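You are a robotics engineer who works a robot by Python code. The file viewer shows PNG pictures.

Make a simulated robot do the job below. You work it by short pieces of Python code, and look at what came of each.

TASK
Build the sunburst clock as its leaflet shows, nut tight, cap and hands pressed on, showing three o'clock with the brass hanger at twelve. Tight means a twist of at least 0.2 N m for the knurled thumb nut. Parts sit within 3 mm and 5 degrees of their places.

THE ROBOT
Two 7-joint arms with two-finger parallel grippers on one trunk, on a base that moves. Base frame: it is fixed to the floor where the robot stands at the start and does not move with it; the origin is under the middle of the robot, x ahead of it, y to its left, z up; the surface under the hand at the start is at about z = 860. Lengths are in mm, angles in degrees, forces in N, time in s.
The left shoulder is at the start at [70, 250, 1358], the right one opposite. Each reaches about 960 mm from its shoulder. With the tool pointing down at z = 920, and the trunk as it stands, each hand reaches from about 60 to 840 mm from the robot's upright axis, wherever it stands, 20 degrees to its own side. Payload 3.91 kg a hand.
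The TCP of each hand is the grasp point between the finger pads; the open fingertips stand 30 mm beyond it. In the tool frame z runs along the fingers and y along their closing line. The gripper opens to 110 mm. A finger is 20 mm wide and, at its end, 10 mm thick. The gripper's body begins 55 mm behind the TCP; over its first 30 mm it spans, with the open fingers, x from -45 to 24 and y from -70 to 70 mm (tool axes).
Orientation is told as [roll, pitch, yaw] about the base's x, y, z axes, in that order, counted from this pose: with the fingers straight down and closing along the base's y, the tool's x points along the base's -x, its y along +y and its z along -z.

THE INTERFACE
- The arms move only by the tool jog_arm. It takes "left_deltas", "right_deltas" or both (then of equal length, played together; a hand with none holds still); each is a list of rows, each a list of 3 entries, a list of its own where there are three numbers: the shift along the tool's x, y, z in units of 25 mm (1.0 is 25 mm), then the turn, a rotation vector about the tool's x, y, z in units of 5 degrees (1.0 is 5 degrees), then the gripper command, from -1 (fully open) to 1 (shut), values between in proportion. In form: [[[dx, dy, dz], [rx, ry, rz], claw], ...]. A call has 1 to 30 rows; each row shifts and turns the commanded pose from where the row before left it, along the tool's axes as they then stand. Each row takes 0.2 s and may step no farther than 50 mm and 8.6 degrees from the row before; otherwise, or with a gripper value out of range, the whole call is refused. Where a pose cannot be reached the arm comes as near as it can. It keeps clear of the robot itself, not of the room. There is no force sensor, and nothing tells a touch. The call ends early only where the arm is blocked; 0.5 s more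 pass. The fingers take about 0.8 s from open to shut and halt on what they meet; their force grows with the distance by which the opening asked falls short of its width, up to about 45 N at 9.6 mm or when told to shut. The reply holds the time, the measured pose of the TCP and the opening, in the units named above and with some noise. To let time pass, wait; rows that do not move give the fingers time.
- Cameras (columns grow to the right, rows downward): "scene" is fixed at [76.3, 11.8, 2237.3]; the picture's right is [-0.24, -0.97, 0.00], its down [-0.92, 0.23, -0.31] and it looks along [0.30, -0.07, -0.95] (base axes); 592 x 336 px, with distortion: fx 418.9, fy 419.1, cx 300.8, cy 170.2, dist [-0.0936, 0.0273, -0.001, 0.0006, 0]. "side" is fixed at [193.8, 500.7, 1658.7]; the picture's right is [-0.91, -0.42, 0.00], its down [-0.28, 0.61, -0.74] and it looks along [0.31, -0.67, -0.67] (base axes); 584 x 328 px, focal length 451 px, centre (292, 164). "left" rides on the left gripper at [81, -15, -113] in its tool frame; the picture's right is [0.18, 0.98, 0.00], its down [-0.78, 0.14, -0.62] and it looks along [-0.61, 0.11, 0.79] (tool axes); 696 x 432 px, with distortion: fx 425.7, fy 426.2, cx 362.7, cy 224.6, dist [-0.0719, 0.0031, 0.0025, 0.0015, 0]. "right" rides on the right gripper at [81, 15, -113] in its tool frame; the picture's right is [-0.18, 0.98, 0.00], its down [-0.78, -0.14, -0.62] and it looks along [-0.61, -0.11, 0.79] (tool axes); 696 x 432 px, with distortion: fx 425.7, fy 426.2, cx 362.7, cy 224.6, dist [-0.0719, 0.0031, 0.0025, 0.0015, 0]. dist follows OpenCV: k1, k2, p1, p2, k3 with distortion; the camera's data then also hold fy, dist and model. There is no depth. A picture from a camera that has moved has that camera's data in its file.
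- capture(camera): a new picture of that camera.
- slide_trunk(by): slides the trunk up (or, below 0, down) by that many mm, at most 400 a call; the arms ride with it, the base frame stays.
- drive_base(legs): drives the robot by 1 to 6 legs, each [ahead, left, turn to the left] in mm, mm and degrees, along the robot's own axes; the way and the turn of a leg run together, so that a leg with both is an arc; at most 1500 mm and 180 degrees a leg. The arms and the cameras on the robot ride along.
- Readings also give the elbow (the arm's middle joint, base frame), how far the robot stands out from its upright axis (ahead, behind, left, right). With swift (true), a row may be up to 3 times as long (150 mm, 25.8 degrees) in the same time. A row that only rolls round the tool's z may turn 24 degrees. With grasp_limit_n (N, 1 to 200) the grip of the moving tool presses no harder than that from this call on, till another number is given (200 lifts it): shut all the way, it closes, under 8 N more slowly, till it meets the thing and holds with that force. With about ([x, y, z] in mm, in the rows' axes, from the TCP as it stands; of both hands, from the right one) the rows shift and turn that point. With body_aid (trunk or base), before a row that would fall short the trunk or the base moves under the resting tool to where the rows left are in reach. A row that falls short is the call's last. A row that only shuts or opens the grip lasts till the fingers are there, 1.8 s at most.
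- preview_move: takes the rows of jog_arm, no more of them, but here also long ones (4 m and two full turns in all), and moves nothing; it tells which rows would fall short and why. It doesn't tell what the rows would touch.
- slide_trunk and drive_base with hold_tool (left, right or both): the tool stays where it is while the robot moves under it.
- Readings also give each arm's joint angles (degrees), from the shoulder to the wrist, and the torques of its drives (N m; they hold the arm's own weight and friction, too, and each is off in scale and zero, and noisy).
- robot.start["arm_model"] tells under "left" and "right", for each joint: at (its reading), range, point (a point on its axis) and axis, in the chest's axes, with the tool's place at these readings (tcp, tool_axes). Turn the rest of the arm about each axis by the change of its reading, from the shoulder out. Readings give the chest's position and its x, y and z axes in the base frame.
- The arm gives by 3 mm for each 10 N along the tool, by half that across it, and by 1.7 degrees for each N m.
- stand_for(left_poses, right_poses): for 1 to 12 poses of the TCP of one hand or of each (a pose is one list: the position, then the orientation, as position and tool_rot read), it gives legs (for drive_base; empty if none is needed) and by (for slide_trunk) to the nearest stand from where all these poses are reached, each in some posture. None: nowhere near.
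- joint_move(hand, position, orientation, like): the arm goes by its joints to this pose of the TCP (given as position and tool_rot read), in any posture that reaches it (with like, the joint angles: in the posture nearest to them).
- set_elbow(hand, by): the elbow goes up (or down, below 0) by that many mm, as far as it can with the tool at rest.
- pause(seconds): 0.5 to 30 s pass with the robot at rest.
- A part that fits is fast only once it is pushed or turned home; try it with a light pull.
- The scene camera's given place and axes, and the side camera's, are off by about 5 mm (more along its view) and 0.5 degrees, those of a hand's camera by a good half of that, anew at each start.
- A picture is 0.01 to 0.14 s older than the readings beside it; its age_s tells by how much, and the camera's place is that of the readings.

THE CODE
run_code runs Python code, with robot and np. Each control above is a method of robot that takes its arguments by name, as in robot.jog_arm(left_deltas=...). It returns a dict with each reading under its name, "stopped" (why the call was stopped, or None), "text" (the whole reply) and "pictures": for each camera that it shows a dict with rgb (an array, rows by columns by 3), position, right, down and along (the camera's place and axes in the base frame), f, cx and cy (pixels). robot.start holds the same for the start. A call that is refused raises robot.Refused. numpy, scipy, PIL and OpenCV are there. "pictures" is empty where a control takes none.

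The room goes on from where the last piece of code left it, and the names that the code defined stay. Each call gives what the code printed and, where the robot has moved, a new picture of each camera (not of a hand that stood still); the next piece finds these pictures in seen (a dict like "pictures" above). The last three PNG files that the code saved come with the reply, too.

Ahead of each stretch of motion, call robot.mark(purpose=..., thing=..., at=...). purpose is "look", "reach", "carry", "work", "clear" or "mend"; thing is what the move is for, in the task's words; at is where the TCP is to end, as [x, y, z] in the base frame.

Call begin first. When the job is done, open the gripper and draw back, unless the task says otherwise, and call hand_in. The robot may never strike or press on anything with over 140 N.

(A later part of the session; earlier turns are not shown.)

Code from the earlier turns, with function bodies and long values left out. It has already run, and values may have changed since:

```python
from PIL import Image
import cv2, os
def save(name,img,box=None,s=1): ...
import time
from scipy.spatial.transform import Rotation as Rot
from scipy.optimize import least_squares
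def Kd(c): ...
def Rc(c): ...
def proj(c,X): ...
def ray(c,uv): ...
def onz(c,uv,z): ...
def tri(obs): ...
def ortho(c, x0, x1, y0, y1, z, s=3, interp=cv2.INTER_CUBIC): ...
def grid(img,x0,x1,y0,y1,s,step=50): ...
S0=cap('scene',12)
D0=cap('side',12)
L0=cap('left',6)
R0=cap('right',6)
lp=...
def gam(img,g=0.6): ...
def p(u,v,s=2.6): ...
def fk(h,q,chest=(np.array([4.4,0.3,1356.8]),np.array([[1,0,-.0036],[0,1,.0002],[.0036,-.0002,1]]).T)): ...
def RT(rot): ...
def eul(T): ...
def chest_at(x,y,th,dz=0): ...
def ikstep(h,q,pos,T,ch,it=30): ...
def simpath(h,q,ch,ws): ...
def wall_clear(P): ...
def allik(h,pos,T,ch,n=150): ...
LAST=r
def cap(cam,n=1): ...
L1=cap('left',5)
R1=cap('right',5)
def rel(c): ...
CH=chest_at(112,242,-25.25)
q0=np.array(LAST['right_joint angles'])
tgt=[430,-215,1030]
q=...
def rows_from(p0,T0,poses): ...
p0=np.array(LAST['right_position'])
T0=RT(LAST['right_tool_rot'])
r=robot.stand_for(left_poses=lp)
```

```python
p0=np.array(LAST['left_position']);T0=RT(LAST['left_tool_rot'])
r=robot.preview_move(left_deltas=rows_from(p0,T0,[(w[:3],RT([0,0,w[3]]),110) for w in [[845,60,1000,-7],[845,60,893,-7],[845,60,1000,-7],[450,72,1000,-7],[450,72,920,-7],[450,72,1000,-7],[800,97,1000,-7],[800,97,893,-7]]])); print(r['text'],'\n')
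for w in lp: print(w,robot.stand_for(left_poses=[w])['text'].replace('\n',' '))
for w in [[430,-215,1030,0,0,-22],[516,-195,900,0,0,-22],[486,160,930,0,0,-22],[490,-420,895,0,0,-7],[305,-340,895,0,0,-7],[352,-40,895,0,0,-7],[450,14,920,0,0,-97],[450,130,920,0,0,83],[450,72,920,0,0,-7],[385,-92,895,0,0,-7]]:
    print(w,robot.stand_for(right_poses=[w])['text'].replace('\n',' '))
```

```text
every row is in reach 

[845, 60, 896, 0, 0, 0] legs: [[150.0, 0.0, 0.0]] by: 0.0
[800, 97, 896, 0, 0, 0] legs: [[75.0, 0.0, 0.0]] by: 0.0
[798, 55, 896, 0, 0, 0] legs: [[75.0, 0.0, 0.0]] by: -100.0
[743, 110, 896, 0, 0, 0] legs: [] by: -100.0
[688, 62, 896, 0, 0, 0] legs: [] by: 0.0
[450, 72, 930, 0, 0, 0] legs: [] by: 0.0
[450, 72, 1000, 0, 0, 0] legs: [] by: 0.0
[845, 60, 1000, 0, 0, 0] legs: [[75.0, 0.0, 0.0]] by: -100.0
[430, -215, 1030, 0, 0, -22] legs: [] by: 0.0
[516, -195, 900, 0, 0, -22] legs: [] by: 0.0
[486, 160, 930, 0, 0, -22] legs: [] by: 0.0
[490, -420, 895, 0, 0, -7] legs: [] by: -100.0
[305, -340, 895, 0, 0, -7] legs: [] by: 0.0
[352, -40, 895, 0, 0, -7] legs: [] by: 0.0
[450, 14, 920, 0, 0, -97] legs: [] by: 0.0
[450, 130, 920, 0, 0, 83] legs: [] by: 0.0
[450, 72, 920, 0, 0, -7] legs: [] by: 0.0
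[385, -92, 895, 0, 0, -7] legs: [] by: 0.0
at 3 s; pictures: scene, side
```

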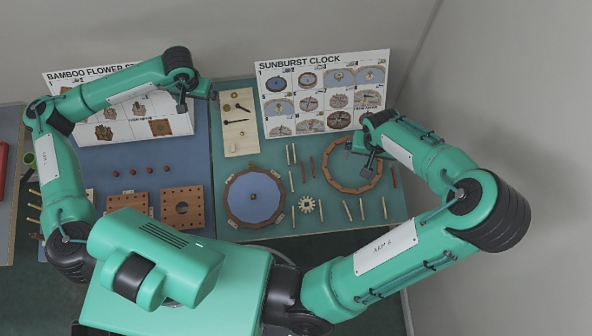

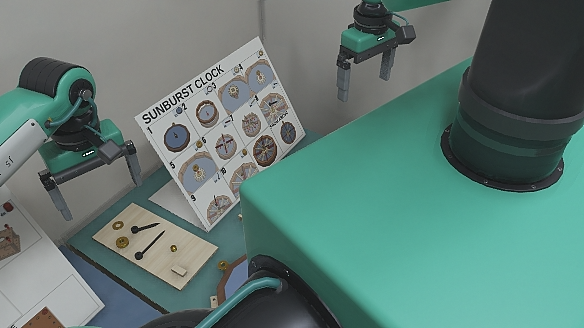

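```python
cands=[]
for tgt in ([430,-215,1030],[420,-250,1030],[400,-280,1040],[450,-250,1000],[430,-215,1080],[400,-280,1100]):
  for like in ([20,45,-20,120,55,-110,38],[26,55,-25,120,70,-98,32],[15,60,-15,120,70,-98,32]):
    q,e,el=ikstep('right',like,np.array(tgt,float),RT([0,0,-22]),CH,100)
    Ps=[fk('right',q0+(q-q0)*s,CH) for s in np.linspace(0,1,21)]
    tc=np.array([a[0] for a in Ps]); els=np.array([a[2][3] for a in Ps])
    d=tc-tc[0]; u=(tc[-1]-tc[0]); L=np.linalg.norm(u); u/=L
    dev=np.linalg.norm(d-np.outer(np.clip(d@u,0,L),u),axis=1).max()
    print(tgt,np.round(q),round(e,4),round(dev),round(tc[:,2].min()),round(wall_clear(els).min()))
    if e<1e-3 and wall_clear(els).min()>135: cands.append((tgt,q))
for tgt,q in cands:
    try:
        robot.mark(purpose='reach',thing='clock ring',at=tgt)
        r=robot.joint_move(hand='right',position=tgt,orientation=[0,0,-22],like=[float(x) for x in q])
        print('OK',tgt,q); print(r['text']); LAST=r; break
    except robot.Refused as ex: print(tgt,np.round(q),ex)
```

```text
[430, -215, 1030] [  26.   41.  -30.  117.   53. -112.   41.] 0.0001 171 1023 147
[430, -215, 1030] [  31.   47.  -39.  117.   58. -106.   45.] 0.0 173 1024 147
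[430, -215, 1030] [  29.   45.  -36.  117.   56. -109.   44.] 0.0 172 1024 147
[420, -250, 1030] [  24.   44.  -26.  116.   54. -111.   36.] 0.0 165 1028 147
[420, -250, 1030] [  30.   51.  -36.  116.   60. -104.   41.] 0.0 169 1028 147
[420, -250, 1030] [  28.   49.  -33.  116.   58. -106.   39.] 0.0 167 1028 147
[400, -280, 1040] [  22.   48.  -22.  116.   56. -111.   33.] 0.0 151 1040 147
[400, -280, 1040] [  27.   55.  -32.  116.   62. -103.   37.] 0.0 157 1040 147
[400, -280, 1040] [  26.   53.  -29.  116.   61. -105.   36.] 0.0 155 1040 147
[450, -250, 1000] [  25.   40.  -28.  109.   49. -109.   33.] 0.0 184 997 147
[450, -250, 1000] [  31.   46.  -38.  109.   56. -103.   38.] 0.0 187 998 147
[450, -250, 1000] [  29.   45.  -36.  109.   54. -104.   37.] 0.0001 186 998 147
[430, -215, 1080] [  33.   45.  -33.  120.   61. -115.   46.] 0.0 158 1067 147
[430, -215, 1080] [  36.   48.  -38.  120.   64. -111.   48.] 0.0 158 1068 146
[430, -215, 1080] [  34.   45.  -34.  120.   61. -114.   46.] 0.0 158 1067 147
[400, -280, 1100] [  29.   51.  -23.  118.   64. -115.   37.] 0.0 145 1096 147
[400, -280, 1100] [  34.   56.  -31.  118.   69. -109.   40.] 0.0 149 1097 146
[400, -280, 1100] [  32.   54.  -28.  118.   67. -112.   39.] 0.0 147 1096 146
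[430, -215, 1030] [  26.   41.  -30.  117.   53. -112.   41.] it found no way there; nothing moved
[430, -215, 1030] [  31.   47.  -39.  117.   58. -106.   45.] it found no way there; nothing moved
[430, -215, 1030] [  29.   45.  -36.  117.   56. -109.   44.] it found no way there; nothing moved
[420, -250, 1030] [  24.   44.  -26.  116.   54. -111.   36.] it found no way there; nothing moved
[420, -250, 1030] [  30.   51.  -36.  116.   60. -104.   41.] it found no way there; nothing moved
[420, -250, 1030] [  28.   49.  -33.  116.   58. -106.   39.] it found no way there; nothing moved
[400, -280, 1040] [  22.   48.  -22.  116.   56. -111.   33.] it found no way there; nothing moved
OK [400, -280, 1040] [  27.43   55.06  -32.14  116.     62.27 -103.19   37.33]
time: 7.3
left_position: [697.9, 161.3, 1141.6]
left_tool_rot: [0.1, 0.1, -25.3]
left_opening: 110.0
left_joint angles: [74.2, 40.0, -73.3, 105.5, -100.1, 99.3, -117.1]
left_joint torques: [21.86, 0.47, 12.33, -1.84, 0.11, -0.05, 0.27]
left_elbow: [662.3, 526.6, 1277.7]
right_position: [401.3, -280.4, 1039.4]
right_tool_rot: [0.1, 0.2, -22.3]
right_opening: 109.8
right_joint angles: [28.4, 55.4, -33.1, 115.9, 62.7, -102.9, 37.7]
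right_joint torques: [13.36, 7.75, 6.38, 4.75, 0.09, -0.34, 0.06]
right_elbow: [42.9, -358.1, 1160.6]
trunk travel left (down, up): [-793.0, 147.0]
robot x, y, heading: [113.9, 245.5, -25.2]
stands out: [619.0, 290.0, 570.0, 661.0]
chest position: [114.4, 241.2, 1357.2]
chest axes: [[0.904, -0.4274, -0.0035], [0.4274, 0.904, 0.0006], [0.0029, -0.002, 1.0]]
at 7 s; pictures: scene, right, side
```

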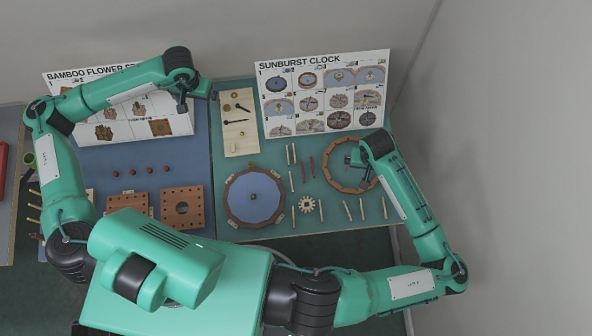

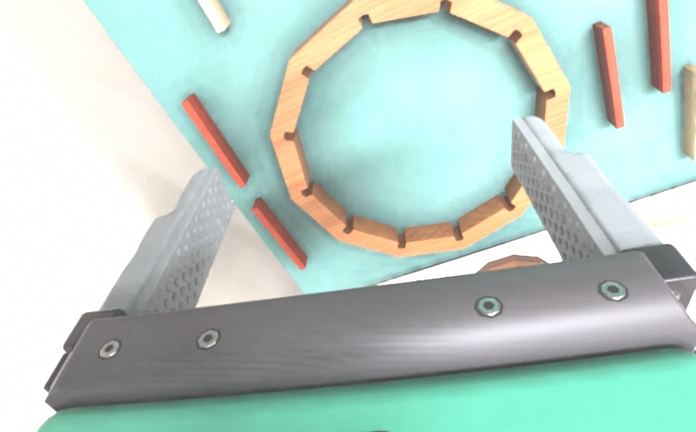

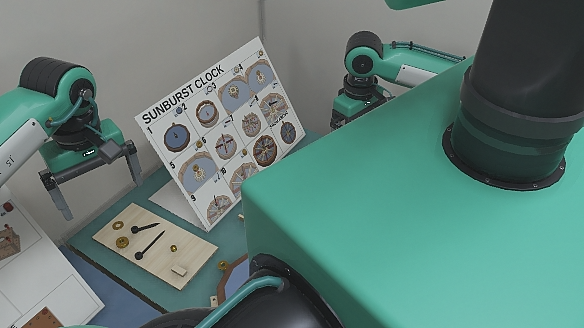

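```python
R2=cap('right',5); print(rel(R2))
save('a.png',R2['rgb'][::-1,::-1],(0,140,540,432),2.9)
B=(360,600,-450,-150)
Image.fromarray(np.hstack([grid(ortho(c,*B,880,2.6),*B,2.6) for c in (R1,R2)])).save('b.png')
```

```text
(array([  81.11,   14.11, -112.29]), array([[-0.18,  0.98,  0.  ],
       [-0.78, -0.14, -0.62],
       [-0.61, -0.11,  0.79]]))
at 7 s; pictures: a.png, b.png
```

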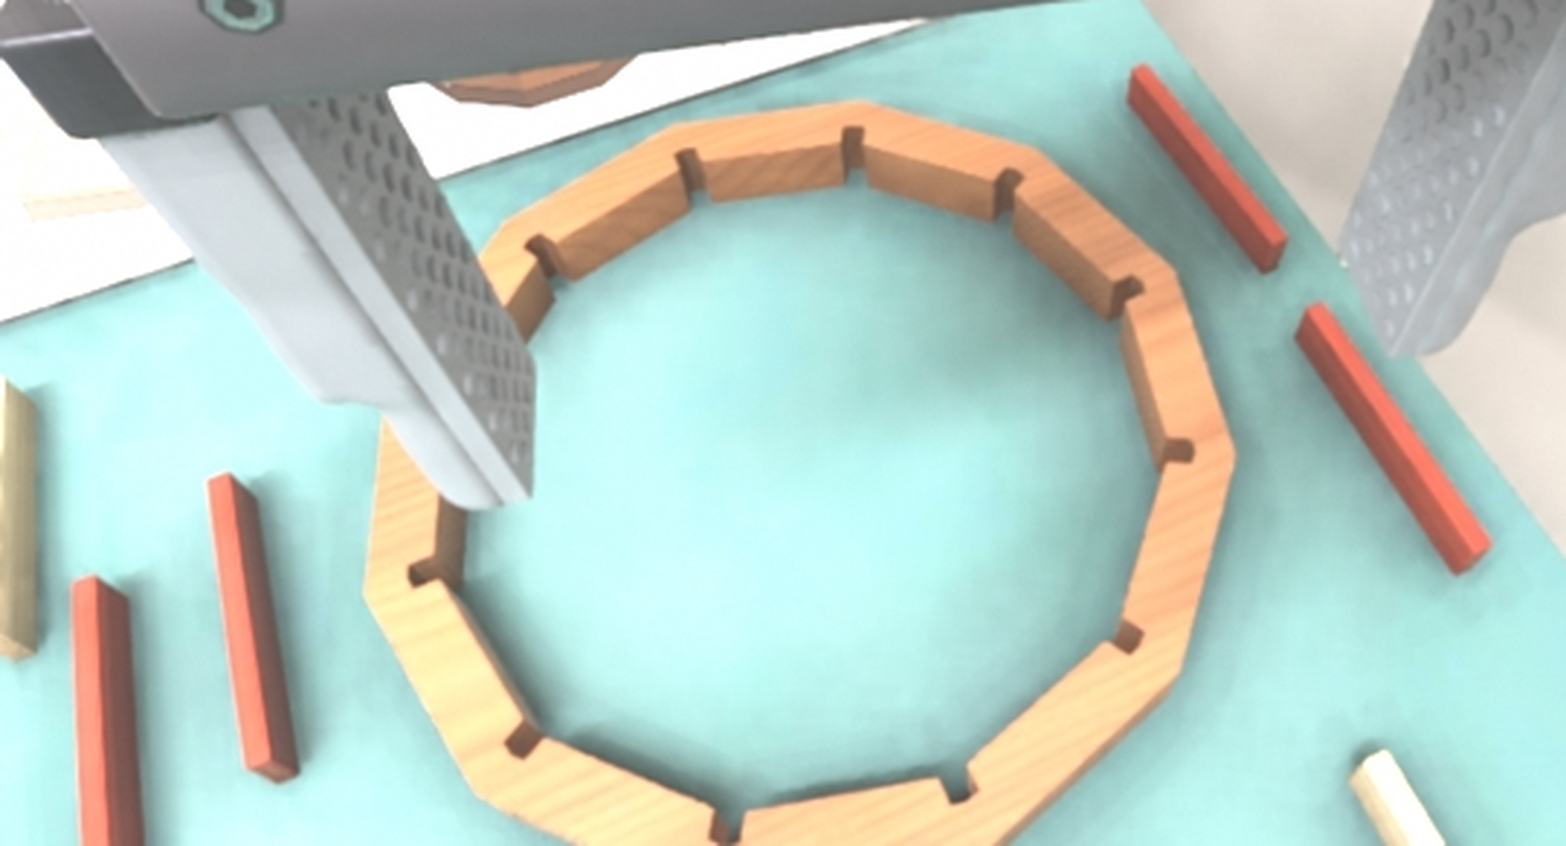

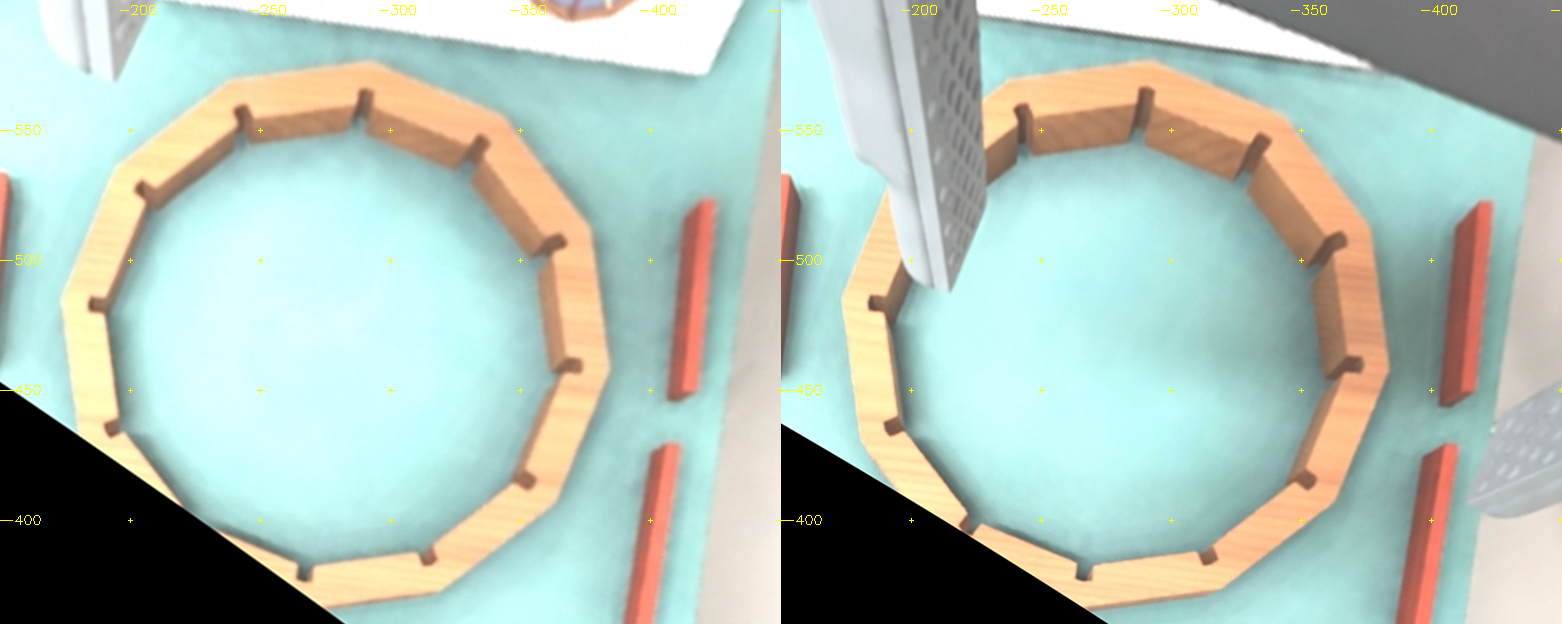

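```python
def lookR(sgn):
    al=np.array([-0.6058,0.1094*sgn,0.7881]); al/=np.linalg.norm(al)
    rt=np.cross([0,0,1.],al); rt/=np.linalg.norm(rt); rt*=np.sign(rt[1])
    dn=np.cross(al,rt); return np.array([rt,dn,al])
MNT={'left':(np.array([80.6,-14.55,-112.7]),lookR(1)),'right':(np.array([80.6,14.55,-112.7]),lookR(-1))}
print(MNT)
def tool(c):
    pm,Rm=MNT[c['name']]; T=Rc(c).T@Rm
    return c['position']-T@pm,T
for c in (L0,L1,R0,R1,R2):
    a,T=tool(c); print(a,c['tcp'],eul(T),c['rot'])
def overlay(c,segs,box,s,col=(255,0,0),flip=False,g=1,pts=None,cam=None,img=None):
    im=Image.fromarray(gam(c['rgb'],g) if img is None else img).crop(box); im=np.array(im.resize((int(im.width*s),int(im.height*s)),Image.BICUBIC))
    f=lambda uv:((uv-np.array(box[:2])+.5)*s-.5)
    for A,B in segs:
        uv=f(proj(cam or c,np.linspace(A,B,8))); cv2.polylines(im,[np.round(uv*16).astype(np.int32)],False,col,1,cv2.LINE_AA,4)
    if pts is not None:
        for q_,cl in pts:
            for u in f(np.atleast_2d(q_)):
                if np.all(np.abs(u)<1e4): cv2.circle(im,(int(round(u[0]*16)),int(round(u[1]*16))),20,cl,-1,cv2.LINE_AA,4)
    return im[::-1,::-1].copy() if flip else im
def boxsegs(x0,x1,y0,y1,z0,z1):
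    V=np.array([[x,y,z] for x in (x0,x1) for y in (y0,y1) for z in (z0,z1)],float)
    return [(V[i],V[j]) for i in range(8) for j in range(i+1,8) if bin(i^j).count('1')==1]
def tw(c,segs):
    a,T=tool(c); return [(a+T@A,a+T@B) for A,B in segs]
fs=boxsegs(-10,10,55,65,-55,30)+boxsegs(-10,10,-65,-55,-55,30)
Image.fromarray(np.hstack([overlay(R2,tw(R2,fs),(90,150,250,330),4.6),overlay(R2,tw(R2,fs),(495,100,665,280),4.6)])).save('a.png')
Image.fromarray(np.hstack([overlay(L1,tw(L1,fs),(70,105,230,285),4.6,g=.7),overlay(L1,tw(L1,fs),(480,155,650,335),4.6,g=.7)])).save('b.png')
```

```text
{'left': (array([  80.6 ,  -14.55, -112.7 ]), array([[ 0.18,  0.98, -0.  ],
       [-0.78,  0.14, -0.62],
       [-0.61,  0.11,  0.79]])), 'right': (array([  80.6 ,   14.55, -112.7 ]), array([[-0.18,  0.98, -0.  ],
       [-0.78, -0.14, -0.62],
       [-0.61, -0.11,  0.79]]))}
[ 567.34  175.55 1140.63] [ 566.6  175.6 1140.3] [ 0.   -0.02 -0.  ] [0. 0. 0.]
[ 697.56  160.74 1141.52] [ 698.2  161.8 1141.4] [  0.04   0.14 -25.35] [  0.    0.1 -25.3]
[ 467.29 -340.25 1193.95] [ 466.5 -339.9 1194.6] [ 0.04  0.1  -0.05] [-0.1  0.1  0.1]
[ 387.48 -263.38 1194.55] [ 387.8 -262.7 1194.7] [  0.05   0.17 -25.31] [  0.1   0.1 -25.3]
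[ 400.6  -280.76 1039.01] [ 401.3 -280.4 1039.4] [ -0.03   0.21 -22.23] [  0.1   0.2 -22.3]
at 7 s; pictures: a.png, b.png
```

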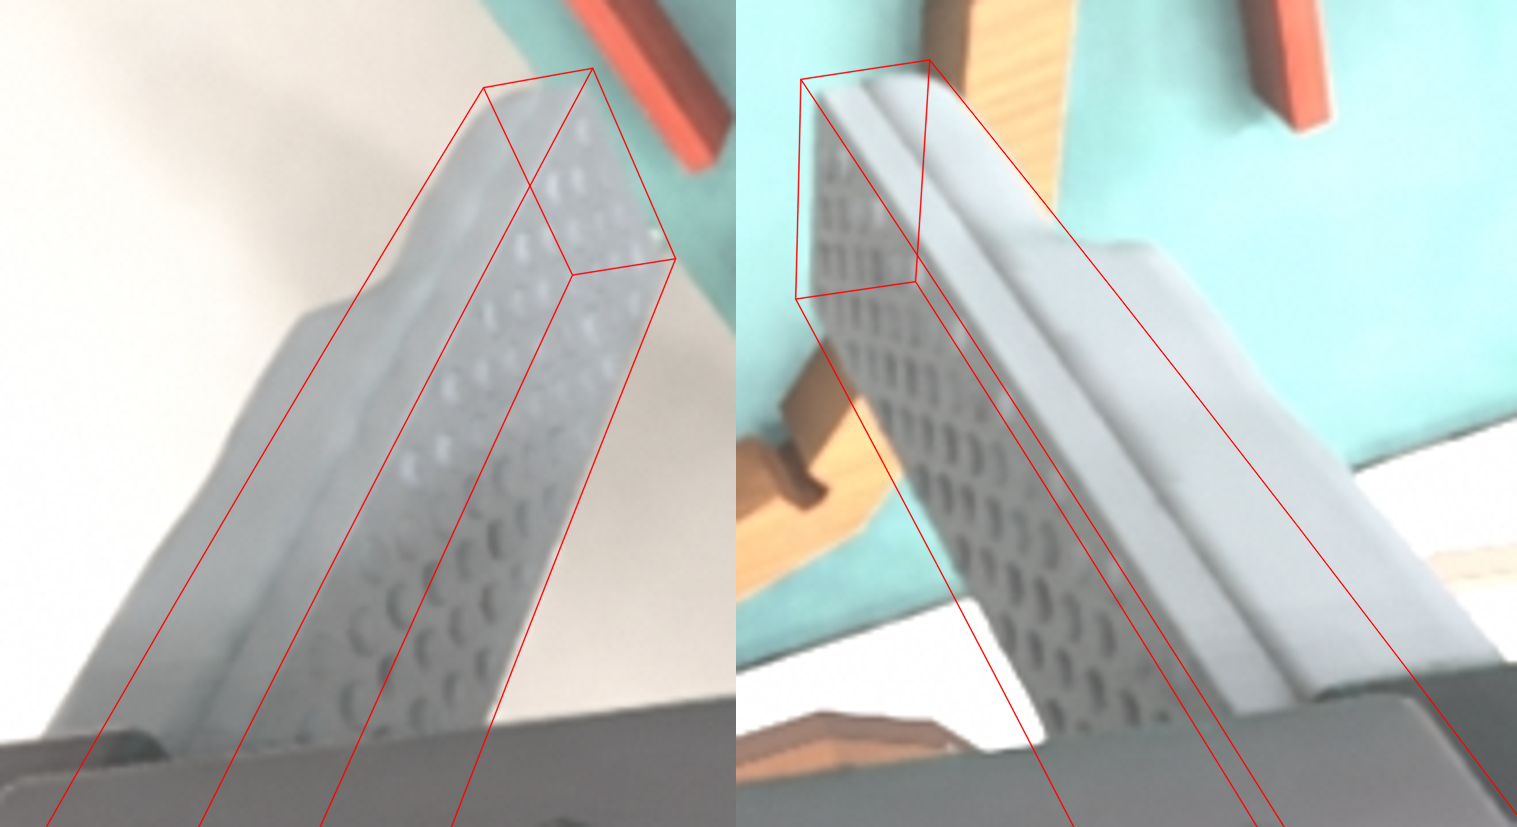

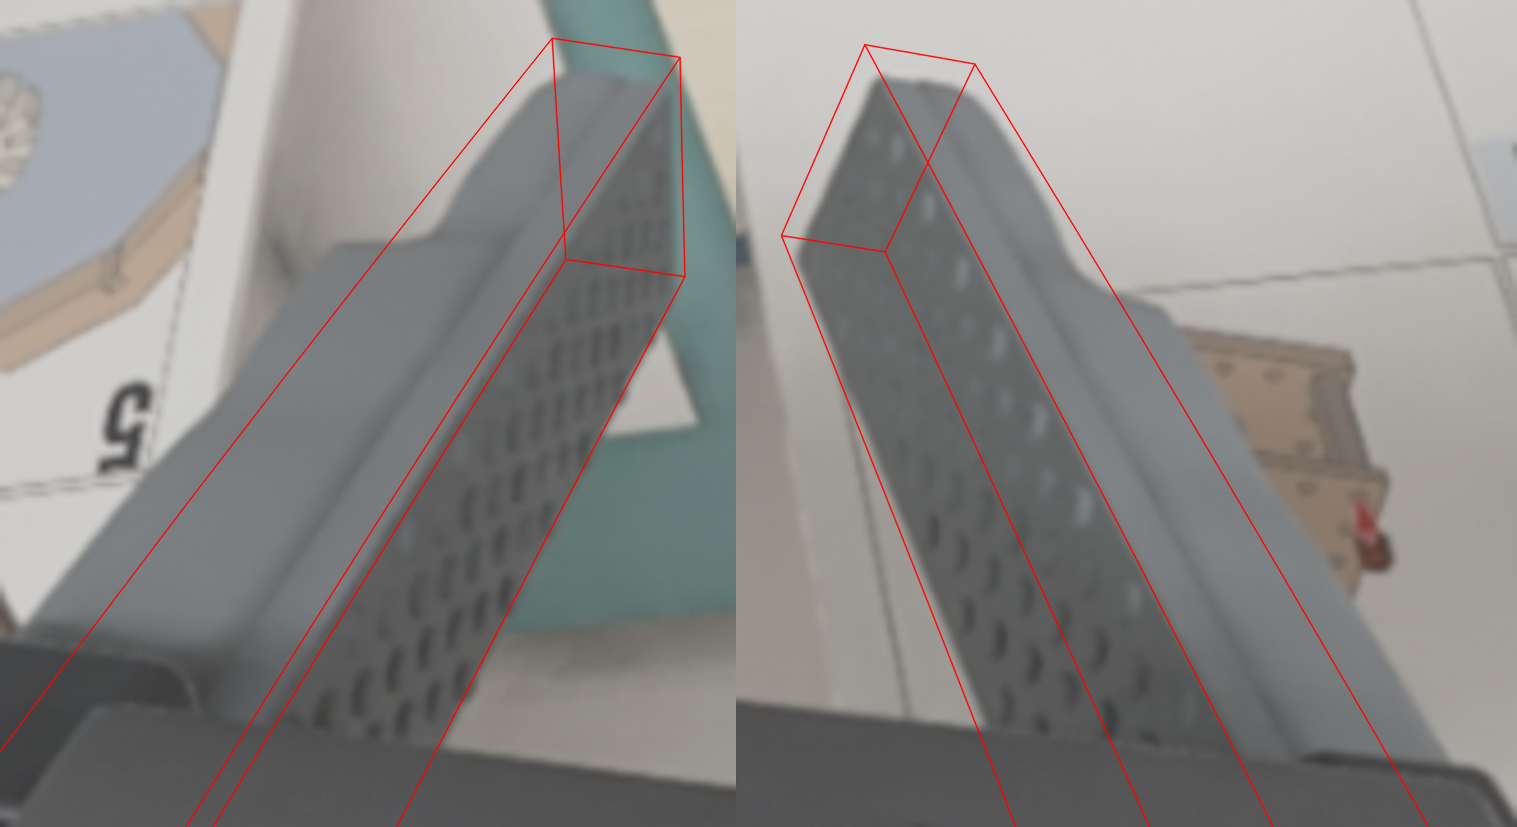

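```python
open('/workdir/runs/start0/ef.py','w').write('')
from scipy.ndimage import map_coordinates
PV={}; PRI={}
def par(n,v,s=None):
    PV[n]=float(v)
    if s is not None: PRI[n]=(float(v),s)
for h in ('left','right'):
    for i in range(3): par(f'{h}_r{i}',0,0.3); par(f'{h}_t{i}',0,2.0)
for h in ('scene','side'):
    for i in range(3): par(f'{h}_r{i}',0,0.5); par(f'{h}_t{i}',0,7)
def cc(c,P=None):
    P=P or PV; h=c['name']; d=dict(c)
    rv=np.radians([P[f'{h}_r{i}'] for i in range(3)]); t=np.array([P[f'{h}_t{i}'] for i in range(3)])
    if '_R' not in c:
        c['_R']=Rc(c); c['_T']=tool(c)[1] if h in MNT else np.eye(3)
    T=c['_T']; R=c['_R']@Rot.from_rotvec(T@rv).as_matrix().T
    d['position']=c['position']+T@t; d['right'],d['down'],d['along']=R
    return d
S0['name']='scene';D0['name']='side'
def Rz(a): a=np.radians(a); return np.array([[np.cos(a),-np.sin(a),0],[np.sin(a),np.cos(a),0],[0,0,1]])
def ngon(n,r,a0=0): a=np.radians(a0)+np.arange(n)*2*np.pi/n; return np.c_[r*np.cos(a),r*np.sin(a)]
def solid(loops,z0,z1,R=np.eye(3),t=np.zeros(3),use='tbv',smooth=False,name=''):
    return dict(loops=loops,z0=z0,z1=z1,R=R,t=np.array(t,float),use=use,smooth=smooth,name=name)
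def inpoly(Q,loops):
    ins=np.zeros(len(Q),bool)
    for L in loops:
        A=L;Bq=np.roll(L,-1,0)
        c1=(A[None,:,1]>Q[:,None,1])!=(Bq[None,:,1]>Q[:,None,1])
        dy=(Bq[:,1]-A[:,1]); dy=np.where(np.abs(dy)<1e-12,1e-12,dy)
        xi=A[None,:,0]+(Q[:,None,1]-A[None,:,1])*((Bq[:,0]-A[:,0])/dy)[None]
        ins^=(np.sum(c1&(Q[:,None,0]<xi),1)%2).astype(bool)
    return ins
def occluded(X,C,sols,eps=0.06):
    occ=np.zeros(len(X),bool)
    for s in sols:
        Xl=(X-s['t'])@s['R']; Cl=(C-s['t'])@s['R']; D=Cl-Xl; Ln=np.linalg.norm(D,axis=1); D=D/Ln[:,None]
        dz=np.where(np.abs(D[:,2])<1e-6,1e-6,D[:,2])
        ta=(s['z0']-Xl[:,2])/dz; tb=(s['z1']-Xl[:,2])/dz
        t0=np.maximum(np.minimum(ta,tb),0)+eps; t1=np.minimum(np.maximum(ta,tb),Ln)-0.01
        rad=max(np.linalg.norm(L,axis=1).max() for L in s['loops'])
        a=Xl[:,:2]+D[:,:2]*t0[:,None]; b=Xl[:,:2]+D[:,:2]*t1[:,None]; ab=b-a
        u=np.clip(-(a*ab).sum(1)/np.maximum((ab*ab).sum(1),1e-9),0,1)
        m=np.where((t1>t0)&~occ&(np.linalg.norm(a+ab*u[:,None],axis=1)<rad))[0]
        if len(m)==0: continue
        a=a[m];ab=ab[m]; o=inpoly(a,s['loops'])
        for L in s['loops']:
            e=np.roll(L,-1,0)-L
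            den=ab[:,None,0]*e[None,:,1]-ab[:,None,1]*e[None,:,0]; den=np.where(np.abs(den)<1e-12,1e-12,den)
            w=L[None]-a[:,None]
            tt=(w[...,0]*e[None,:,1]-w[...,1]*e[None,:,0])/den; uu=(w[...,0]*ab[:,None,1]-w[...,1]*ab[:,None,0])/den
            o|=((tt>0)&(tt<1)&(uu>=0)&(uu<=1)).any(1)
        occ[m[o]]=True
    return occ
def segs_of(sols):
    A=[];Bq=[];K=[]
    for si,s in enumerate(sols):
        if 'segs' in s:
            S=np.array(s['segs'],float); A.append(S[:,0]@s['R'].T+s['t']); Bq.append(S[:,1]@s['R'].T+s['t']); K+=[(si,'x')]*len(S); continue
        for li,L in enumerate(s['loops']):
            n=len(L); T_=np.c_[L,np.full(n,s['z1'])]@s['R'].T+s['t']; B_=np.c_[L,np.full(n,s['z0'])]@s['R'].T+s['t']
            use=s['use'] if isinstance(s['use'],str) else s['use'][li]
            if 't' in use: A.append(T_);Bq.append(np.roll(T_,-1,0));K+=[(si,'ts' if s['smooth'] else 't')]*n
            if 'b' in use: A.append(B_);Bq.append(np.roll(B_,-1,0));K+=[(si,'bs' if s['smooth'] else 'b')]*n
            if 'v' in use and not s['smooth']: A.append(B_);Bq.append(T_);K+=[(si,'v')]*n
    return np.vstack(A),np.vstack(Bq),K
BODY={'right':np.array([[0,432],[36,400],[44,380],[66,340],[70,320],[95,306],[126,306],[632,248],[668,240],[696,262],[696,432]]),
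      'left':np.array([[0,432],[0,315],[30,270],[42,240],[85,240],[112,256],[610,316],[650,318],[696,400],[696,432]])}
def gmask(c,fingers=True,dil=3):
    H,W=c['rgb'].shape[:2]; m=np.zeros((H,W),np.uint8); h=c['name']
    if h in BODY:
        cv2.fillPoly(m,[BODY[h].astype(np.int32)],1)
        if fingers:
            a,T=tool(c); k=cc(c); o=c['open']/2
            for sg in (1,-1):
                for (x0,x1,y1,z0,z1) in ((-10,10,10,0,30),(-10,10,16,-50,11),(-12,13,22,-58,-40)):
                    V=np.array([[x,sg*(o+y),z] for x in (x0,x1) for y in (0,y1) for z in (z0,z1)],float)
                    cv2.fillConvexPoly(m,cv2.convexHull(np.round(proj(k,V@T.T+a)).astype(np.int32)),1)
    for pl in c.get('hide',[]): cv2.fillPoly(m,[np.array(pl,np.int32)],1)
    m[:2]=1;m[-2:]=1;m[:,:2]=1;m[:,-2:]=1
    return cv2.dilate(m,np.ones((2*dil+1,2*dil+1),np.uint8))>0
def sample(c,build,step=4,fingers=True,margin=2.0):
    k=cc(c); sols=build(PV,c); A,Bq,K=segs_of(sols)
    front=((A-k['position'])@k['along']>30)&((Bq-k['position'])@k['along']>30)
    dA=A-k['position']; front&=(dA@k['along'])/np.linalg.norm(dA,axis=1)>0.55
    Lp=np.linalg.norm(proj(k,A)-proj(k,Bq),axis=1); I=[];Tt=[]
    for i in np.where(front)[0]:
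        if K[i][1].endswith('s'): I.append(i);Tt.append(0.5); continue
        if Lp[i]<2*margin+0.5 or Lp[i]>1500: continue
        n=max(1,int((Lp[i]-2*margin)/step)+1); ts=np.linspace(margin/Lp[i],1-margin/Lp[i],n) if n>1 else [0.5]
        I+=[i]*n; Tt+=list(ts)
    I=np.array(I,int);Tt=np.array(Tt)
    if len(I)==0: return I,Tt,np.zeros((0,2)),np.zeros((0,2)),K
    X=A[I]+(Bq[I]-A[I])*Tt[:,None]; uv=proj(k,X)
    m=gmask(c,fingers); H,W=m.shape; ok=(uv[:,0]>0)&(uv[:,0]<W-1)&(uv[:,1]>0)&(uv[:,1]<H-1)
    ok[ok]=~m[np.round(uv[ok,1]).astype(int),np.round(uv[ok,0]).astype(int)]
    ok[ok]=~occluded(X[ok],k['position'],[s for s in sols if 'loops' in s])
    I,Tt,X,uv=I[ok],Tt[ok],X[ok],uv[ok]
    d=Bq[I]-A[I]; tg=proj(k,X+d/np.linalg.norm(d,axis=1)[:,None]*0.1)-uv if len(I) else np.zeros((0,2)); tg/=np.linalg.norm(tg,axis=1)[:,None]
    return I,Tt,uv,tg,K
def search(c,uv,tg,w,thr=4,sig=None):
    if len(uv)==0: return np.zeros(0),np.zeros(0,bool),np.zeros(0)
    img=c['rgbf']; nr=np.c_[-tg[:,1],tg[:,0]]; ds=np.arange(-w-1,w+1.01,0.25)
    Q=uv[:,None,None]+nr[:,None,None]*ds[None,:,None,None]+tg[:,None,None]*np.array([-1,0,1.])[None,None,:,None]
    if '_sp' not in c:
        from scipy.ndimage import spline_filter
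        c['_sp']=[spline_filter(img[...,j].astype(float),3) for j in range(3)]
    pr=np.stack([map_coordinates(c['_sp'][j],[Q[...,1],Q[...,0]],order=3,prefilter=False,mode='nearest').mean(2) for j in range(3)],-1)
    g=np.linalg.norm(pr[:,4:]-pr[:,:-4],axis=2); dd=ds[2:-2]
    pk=(g[:,1:-1]>=g[:,:-2])&(g[:,1:-1]>g[:,2:])
    sc=np.where(pk,np.sqrt(g[:,1:-1])*np.exp(-.5*(dd[1:-1]/(sig or w*0.7))**2),0); j=sc.argmax(1)+1; n=np.arange(len(uv))
    a,b,c_=g[n,j-1],g[n,j],g[n,j+1]; off=dd[j]+0.25*0.5*(a-c_)/np.minimum(a-2*b+c_,-1e-6)
    return off,(sc.max(1)>0)&(b>thr),b
def fit(views,free,ws=(6,3,2,1.5),thr=5,verbose=True,fs=0.35,extra=None):
    for w in ws:
        M=[]
        for v in views:
            c,build=v[:2]; o=v[2] if len(v)>2 else {}
            I,Tt,uv,tg,K=sample(c,build,o.get('step',4),o.get('fingers',True),o.get('margin',2.0)); off,ok,st=search(c,uv,tg,w,o.get('thr',thr))
            nr=np.c_[-tg[:,1],tg[:,0]]
            M.append((c,build,I[ok],Tt[ok],(uv+nr*off[:,None])[ok],nr[ok],o.get('w',1.)*np.sqrt(np.clip(st[ok]/25,0.2,1))))
        def res(x,split=False):
            P=dict(PV); P.update(zip(free,x)); out=[]
            for c,build,I,Tt,q,nr,wt in M:
                if len(I)==0: out.append(np.zeros(0)); continue
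                A,Bq,K=segs_of(build(P,c)); e=((proj(cc(c,P),A[I]+(Bq[I]-A[I])*Tt[:,None])-q)*nr).sum(1)
                if split: out.append(e); continue
                f_=max(fs,w/5); out.append(np.sign(e)*f_*np.sqrt(np.log1p((e/f_)**2))*wt)
            if split: return out
            out.append(np.array([(P[n]-PRI[n][0])/PRI[n][1] for n in free if n in PRI]))
            if extra: out.append(np.array(extra(P),float))
            return np.concatenate(out)
        x0=np.array([PV[n] for n in free]); s=least_squares(lambda d:res(x0+d-1),np.ones(len(free)),diff_step=1e-4,max_nfev=12,x_scale='jac')
        x=x0+s.x-1; PV.update(zip(free,map(float,x)))
    es=res(x,True); sd=np.sqrt(np.diag(np.linalg.pinv(s.jac.T@s.jac)))
    if verbose:
        print('views n/mad:',[(len(e),round(float(np.median(np.abs(e))),2) if len(e) else None) for e in es])
        print('  '.join(f'{n}={PV[n]:.2f}({d:.2f})' for n,d in zip(free,sd)))
    return M,es
def show(c,build,box=None,s=3,flip=True,g=1,fingers=True,step=3):
    I,Tt,uv,tg,K=sample(c,build,step,fingers,0.3)
    if box is None:
        H,W=c['rgb'].shape[:2]; box=(int(max(0,uv[:,0].min()-12)),int(max(0,uv[:,1].min()-12)),int(min(W,uv[:,0].max()+12)),int(min(H,uv[:,1].max()+12)))
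        s=min(1500/(box[2]-box[0]),1000/(box[3]-box[1]),s*4)
    return overlay(c,[],box,s,flip=flip,g=g,pts=[(uv,(0,0,255))])
def sv(n,*ims,ax=1):
    if len(ims)>1:
        m=max(i.shape[1-ax] for i in ims); ims=[np.pad(i,((0,m-i.shape[0] if ax==1 else 0),(0,m-i.shape[1] if ax==0 else 0),(0,0))) for i in ims]
    Image.fromarray(np.concatenate(ims,ax)).save(n)
def slotted(Rv,rs,sw):
    # inner outline: 12-gon (vertex radius Rv) with slots at the vertices out to radius rs
    xin=Rv-(sw/2)*np.tan(np.radians(15)); b=np.array([[xin,-sw/2],[rs,-sw/2],[rs,sw/2],[xin,sw/2]])
    return np.vstack([b@Rz(30*k)[:2,:2].T for k in range(12)])
par('zt',860,5); par('ring_Ro',106); par('ring_Ri',89); par('ring_rs',95.5); par('ring_sw',6.2); par('ring_h',20)
par('ring_x',471); par('ring_y',-279); par('ring_a',-7)
def ring_solid(P,R,t): return solid([ngon(12,P['ring_Ro']),slotted(P['ring_Ri'],P['ring_rs'],P['ring_sw'])],0,P['ring_h'],R,t,use='tb')
def b_ring(P,c): return [ring_solid(P,Rz(P['ring_a']),[P['ring_x'],P['ring_y'],P['zt']])]
par('fw',10,0.5); par('fo',0,0.3); par('ft',30,0.3)
def b_fing(P,c):
    a,T=tool(c); o=c['open']/2+P['fo']; w=P['fw']; t=P['ft']; S=[]
    for sg in (1,-1): S+=[[[-w+2,sg*o,t],[w-2,sg*o,t]],[[-w,sg*o,t-4],[-w,sg*o,-40]],[[w,sg*o,t-4],[w,sg*o,-40]]]
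    return [dict(segs=S,R=T,t=a)]
CR=[f'right_{a}{i}' for a in 'rt' for i in range(3)]; CL=[f'left_{a}{i}' for a in 'rt' for i in range(3)]
RG=['ring_x','ring_y','ring_a','ring_Ro','ring_Ri','ring_rs','ring_sw','ring_h','zt']
t=time.time()
fit([(R2,b_ring)],RG[:3]+['ring_h']);fit([(c,b_ring) for c in (R0,R1,R2)],RG+CR,ws=(3,2,1.5)); print(time.time()-t)
sv('a.png',show(R2,b_ring))
```

```text
views n/mad: [(468, 0.39)]
ring_x=471.39(0.09)  ring_y=-278.24(0.08)  ring_a=-7.33(0.08)  ring_h=20.97(0.17)
views n/mad: [(225, 0.2), (344, 0.12), (466, 0.15)]
ring_x=469.85(0.74)  ring_y=-276.84(0.73)  ring_a=-7.19(0.25)  ring_Ro=106.27(0.21)  ring_Ri=89.94(0.17)  ring_rs=95.55(0.24)  ring_sw=6.20(0.22)  ring_h=19.81(0.23)  zt=860.61(1.92)  right_r0=-0.13(0.04)  right_r1=-0.04(0.04)  right_r2=-0.16(0.24)  right_t0=2.29(1.04)  right_t1=-0.30(1.01)  right_t2=0.11(1.86)
2.4393277168273926
at 7 s; pictures: a.png
```

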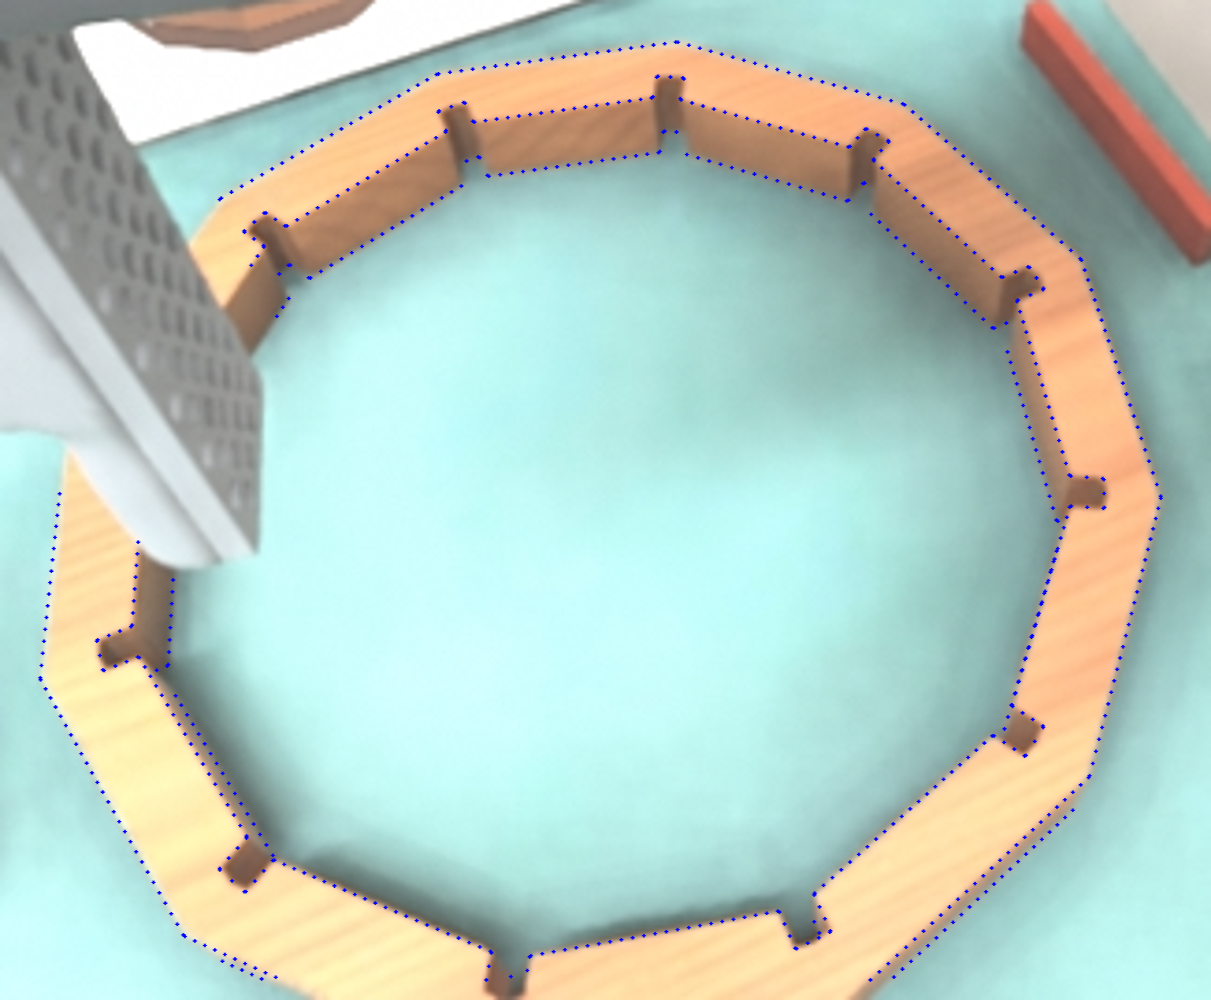

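```python
SP={'r1':(484,-415,-7),'r2':(390,-402,-7),'r3':(499,-143,-7),'r4':(490,-108,-7),
    'p1':(561,-92,-7),'p2':(561,-69,-7),'p3':(464,-59,-5),'p4':(343,-37,-10),'p5':(343,-132,-7),'p6':(320,-217,6),'p7':(313,-266,-8),'p8':(300,-342,-7)}
for k,v in SP.items():
    for n,x in zip('xya',v): par(f'{k}_{n}',x)
par('sp_l',75);par('sp_w',6);par('sp_h',12)
def rect(l,w): return np.array([[l/2,-w/2],[l/2,w/2],[-l/2,w/2],[-l/2,-w/2]])
def spoke_solid(P,R,t,use='tb'): return solid([rect(P['sp_l'],P['sp_w'])],0,P['sp_h'],R,t,use=use)
def b_sp(keys): return lambda P,c:[spoke_solid(P,Rz(P[k+'_a']),[P[k+'_x'],P[k+'_y'],P['zt']]) for k in keys]
def comb(*bs): return lambda P,c:sum([b(P,c) for b in bs],[])
def names(keys,sfx='xya'): return [f'{k}_{n}' for k in keys for n in sfx]
CS=[f'scene_{a}{i}' for a in 'rt' for i in range(3)]; CD=[f'side_{a}{i}' for a in 'rt' for i in range(3)]
PV['ring_h']=20
fit([(R2,b_fing,dict(fingers=False,step=8))],CR[3:]+['fw','fo','ft'],ws=(5,3,2))
fit([(c,b_ring) for c in (R0,R1,R2)]+[(R2,b_fing,dict(fingers=False,step=8))],RG+CR+['fw','fo','ft'],ws=(3,2,1.5))
PV['scene_t0']=-9;PV['scene_t1']=-8;PV['side_t0']=-3
sv('a.png',show(S0,comb(b_ring,b_sp(SP)),flip=False,step=1.5)); sv('b.png',show(D0,comb(b_ring,b_sp(SP)),flip=False,step=1.5)); sv('c.png',show(R1,comb(b_ring,b_sp(SP))))
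```

```text
views n/mad: [(50, 0.2)]
right_t0=0.54(0.43)  right_t1=-0.05(0.14)  right_t2=0.12(1.17)  fw=9.67(0.12)  fo=0.01(0.28)  ft=30.00(0.30)
views n/mad: [(225, 0.17), (344, 0.13), (464, 0.15), (49, 0.13)]
ring_x=470.80(0.32)  ring_y=-276.87(0.25)  ring_a=-6.99(0.13)  ring_Ro=106.04(0.12)  ring_Ri=89.76(0.10)  ring_rs=95.35(0.19)  ring_sw=6.19(0.22)  ring_h=19.78(0.23)  zt=860.66(1.17)  right_r0=-0.11(0.03)  right_r1=-0.00(0.04)  right_r2=-0.36(0.12)  right_t0=0.85(0.38)  right_t1=-0.36(0.31)  right_t2=0.56(1.11)  fw=9.71(0.12)  fo=0.17(0.26)  ft=29.99(0.30)
at 7 s; pictures: a.png, b.png, c.png
```

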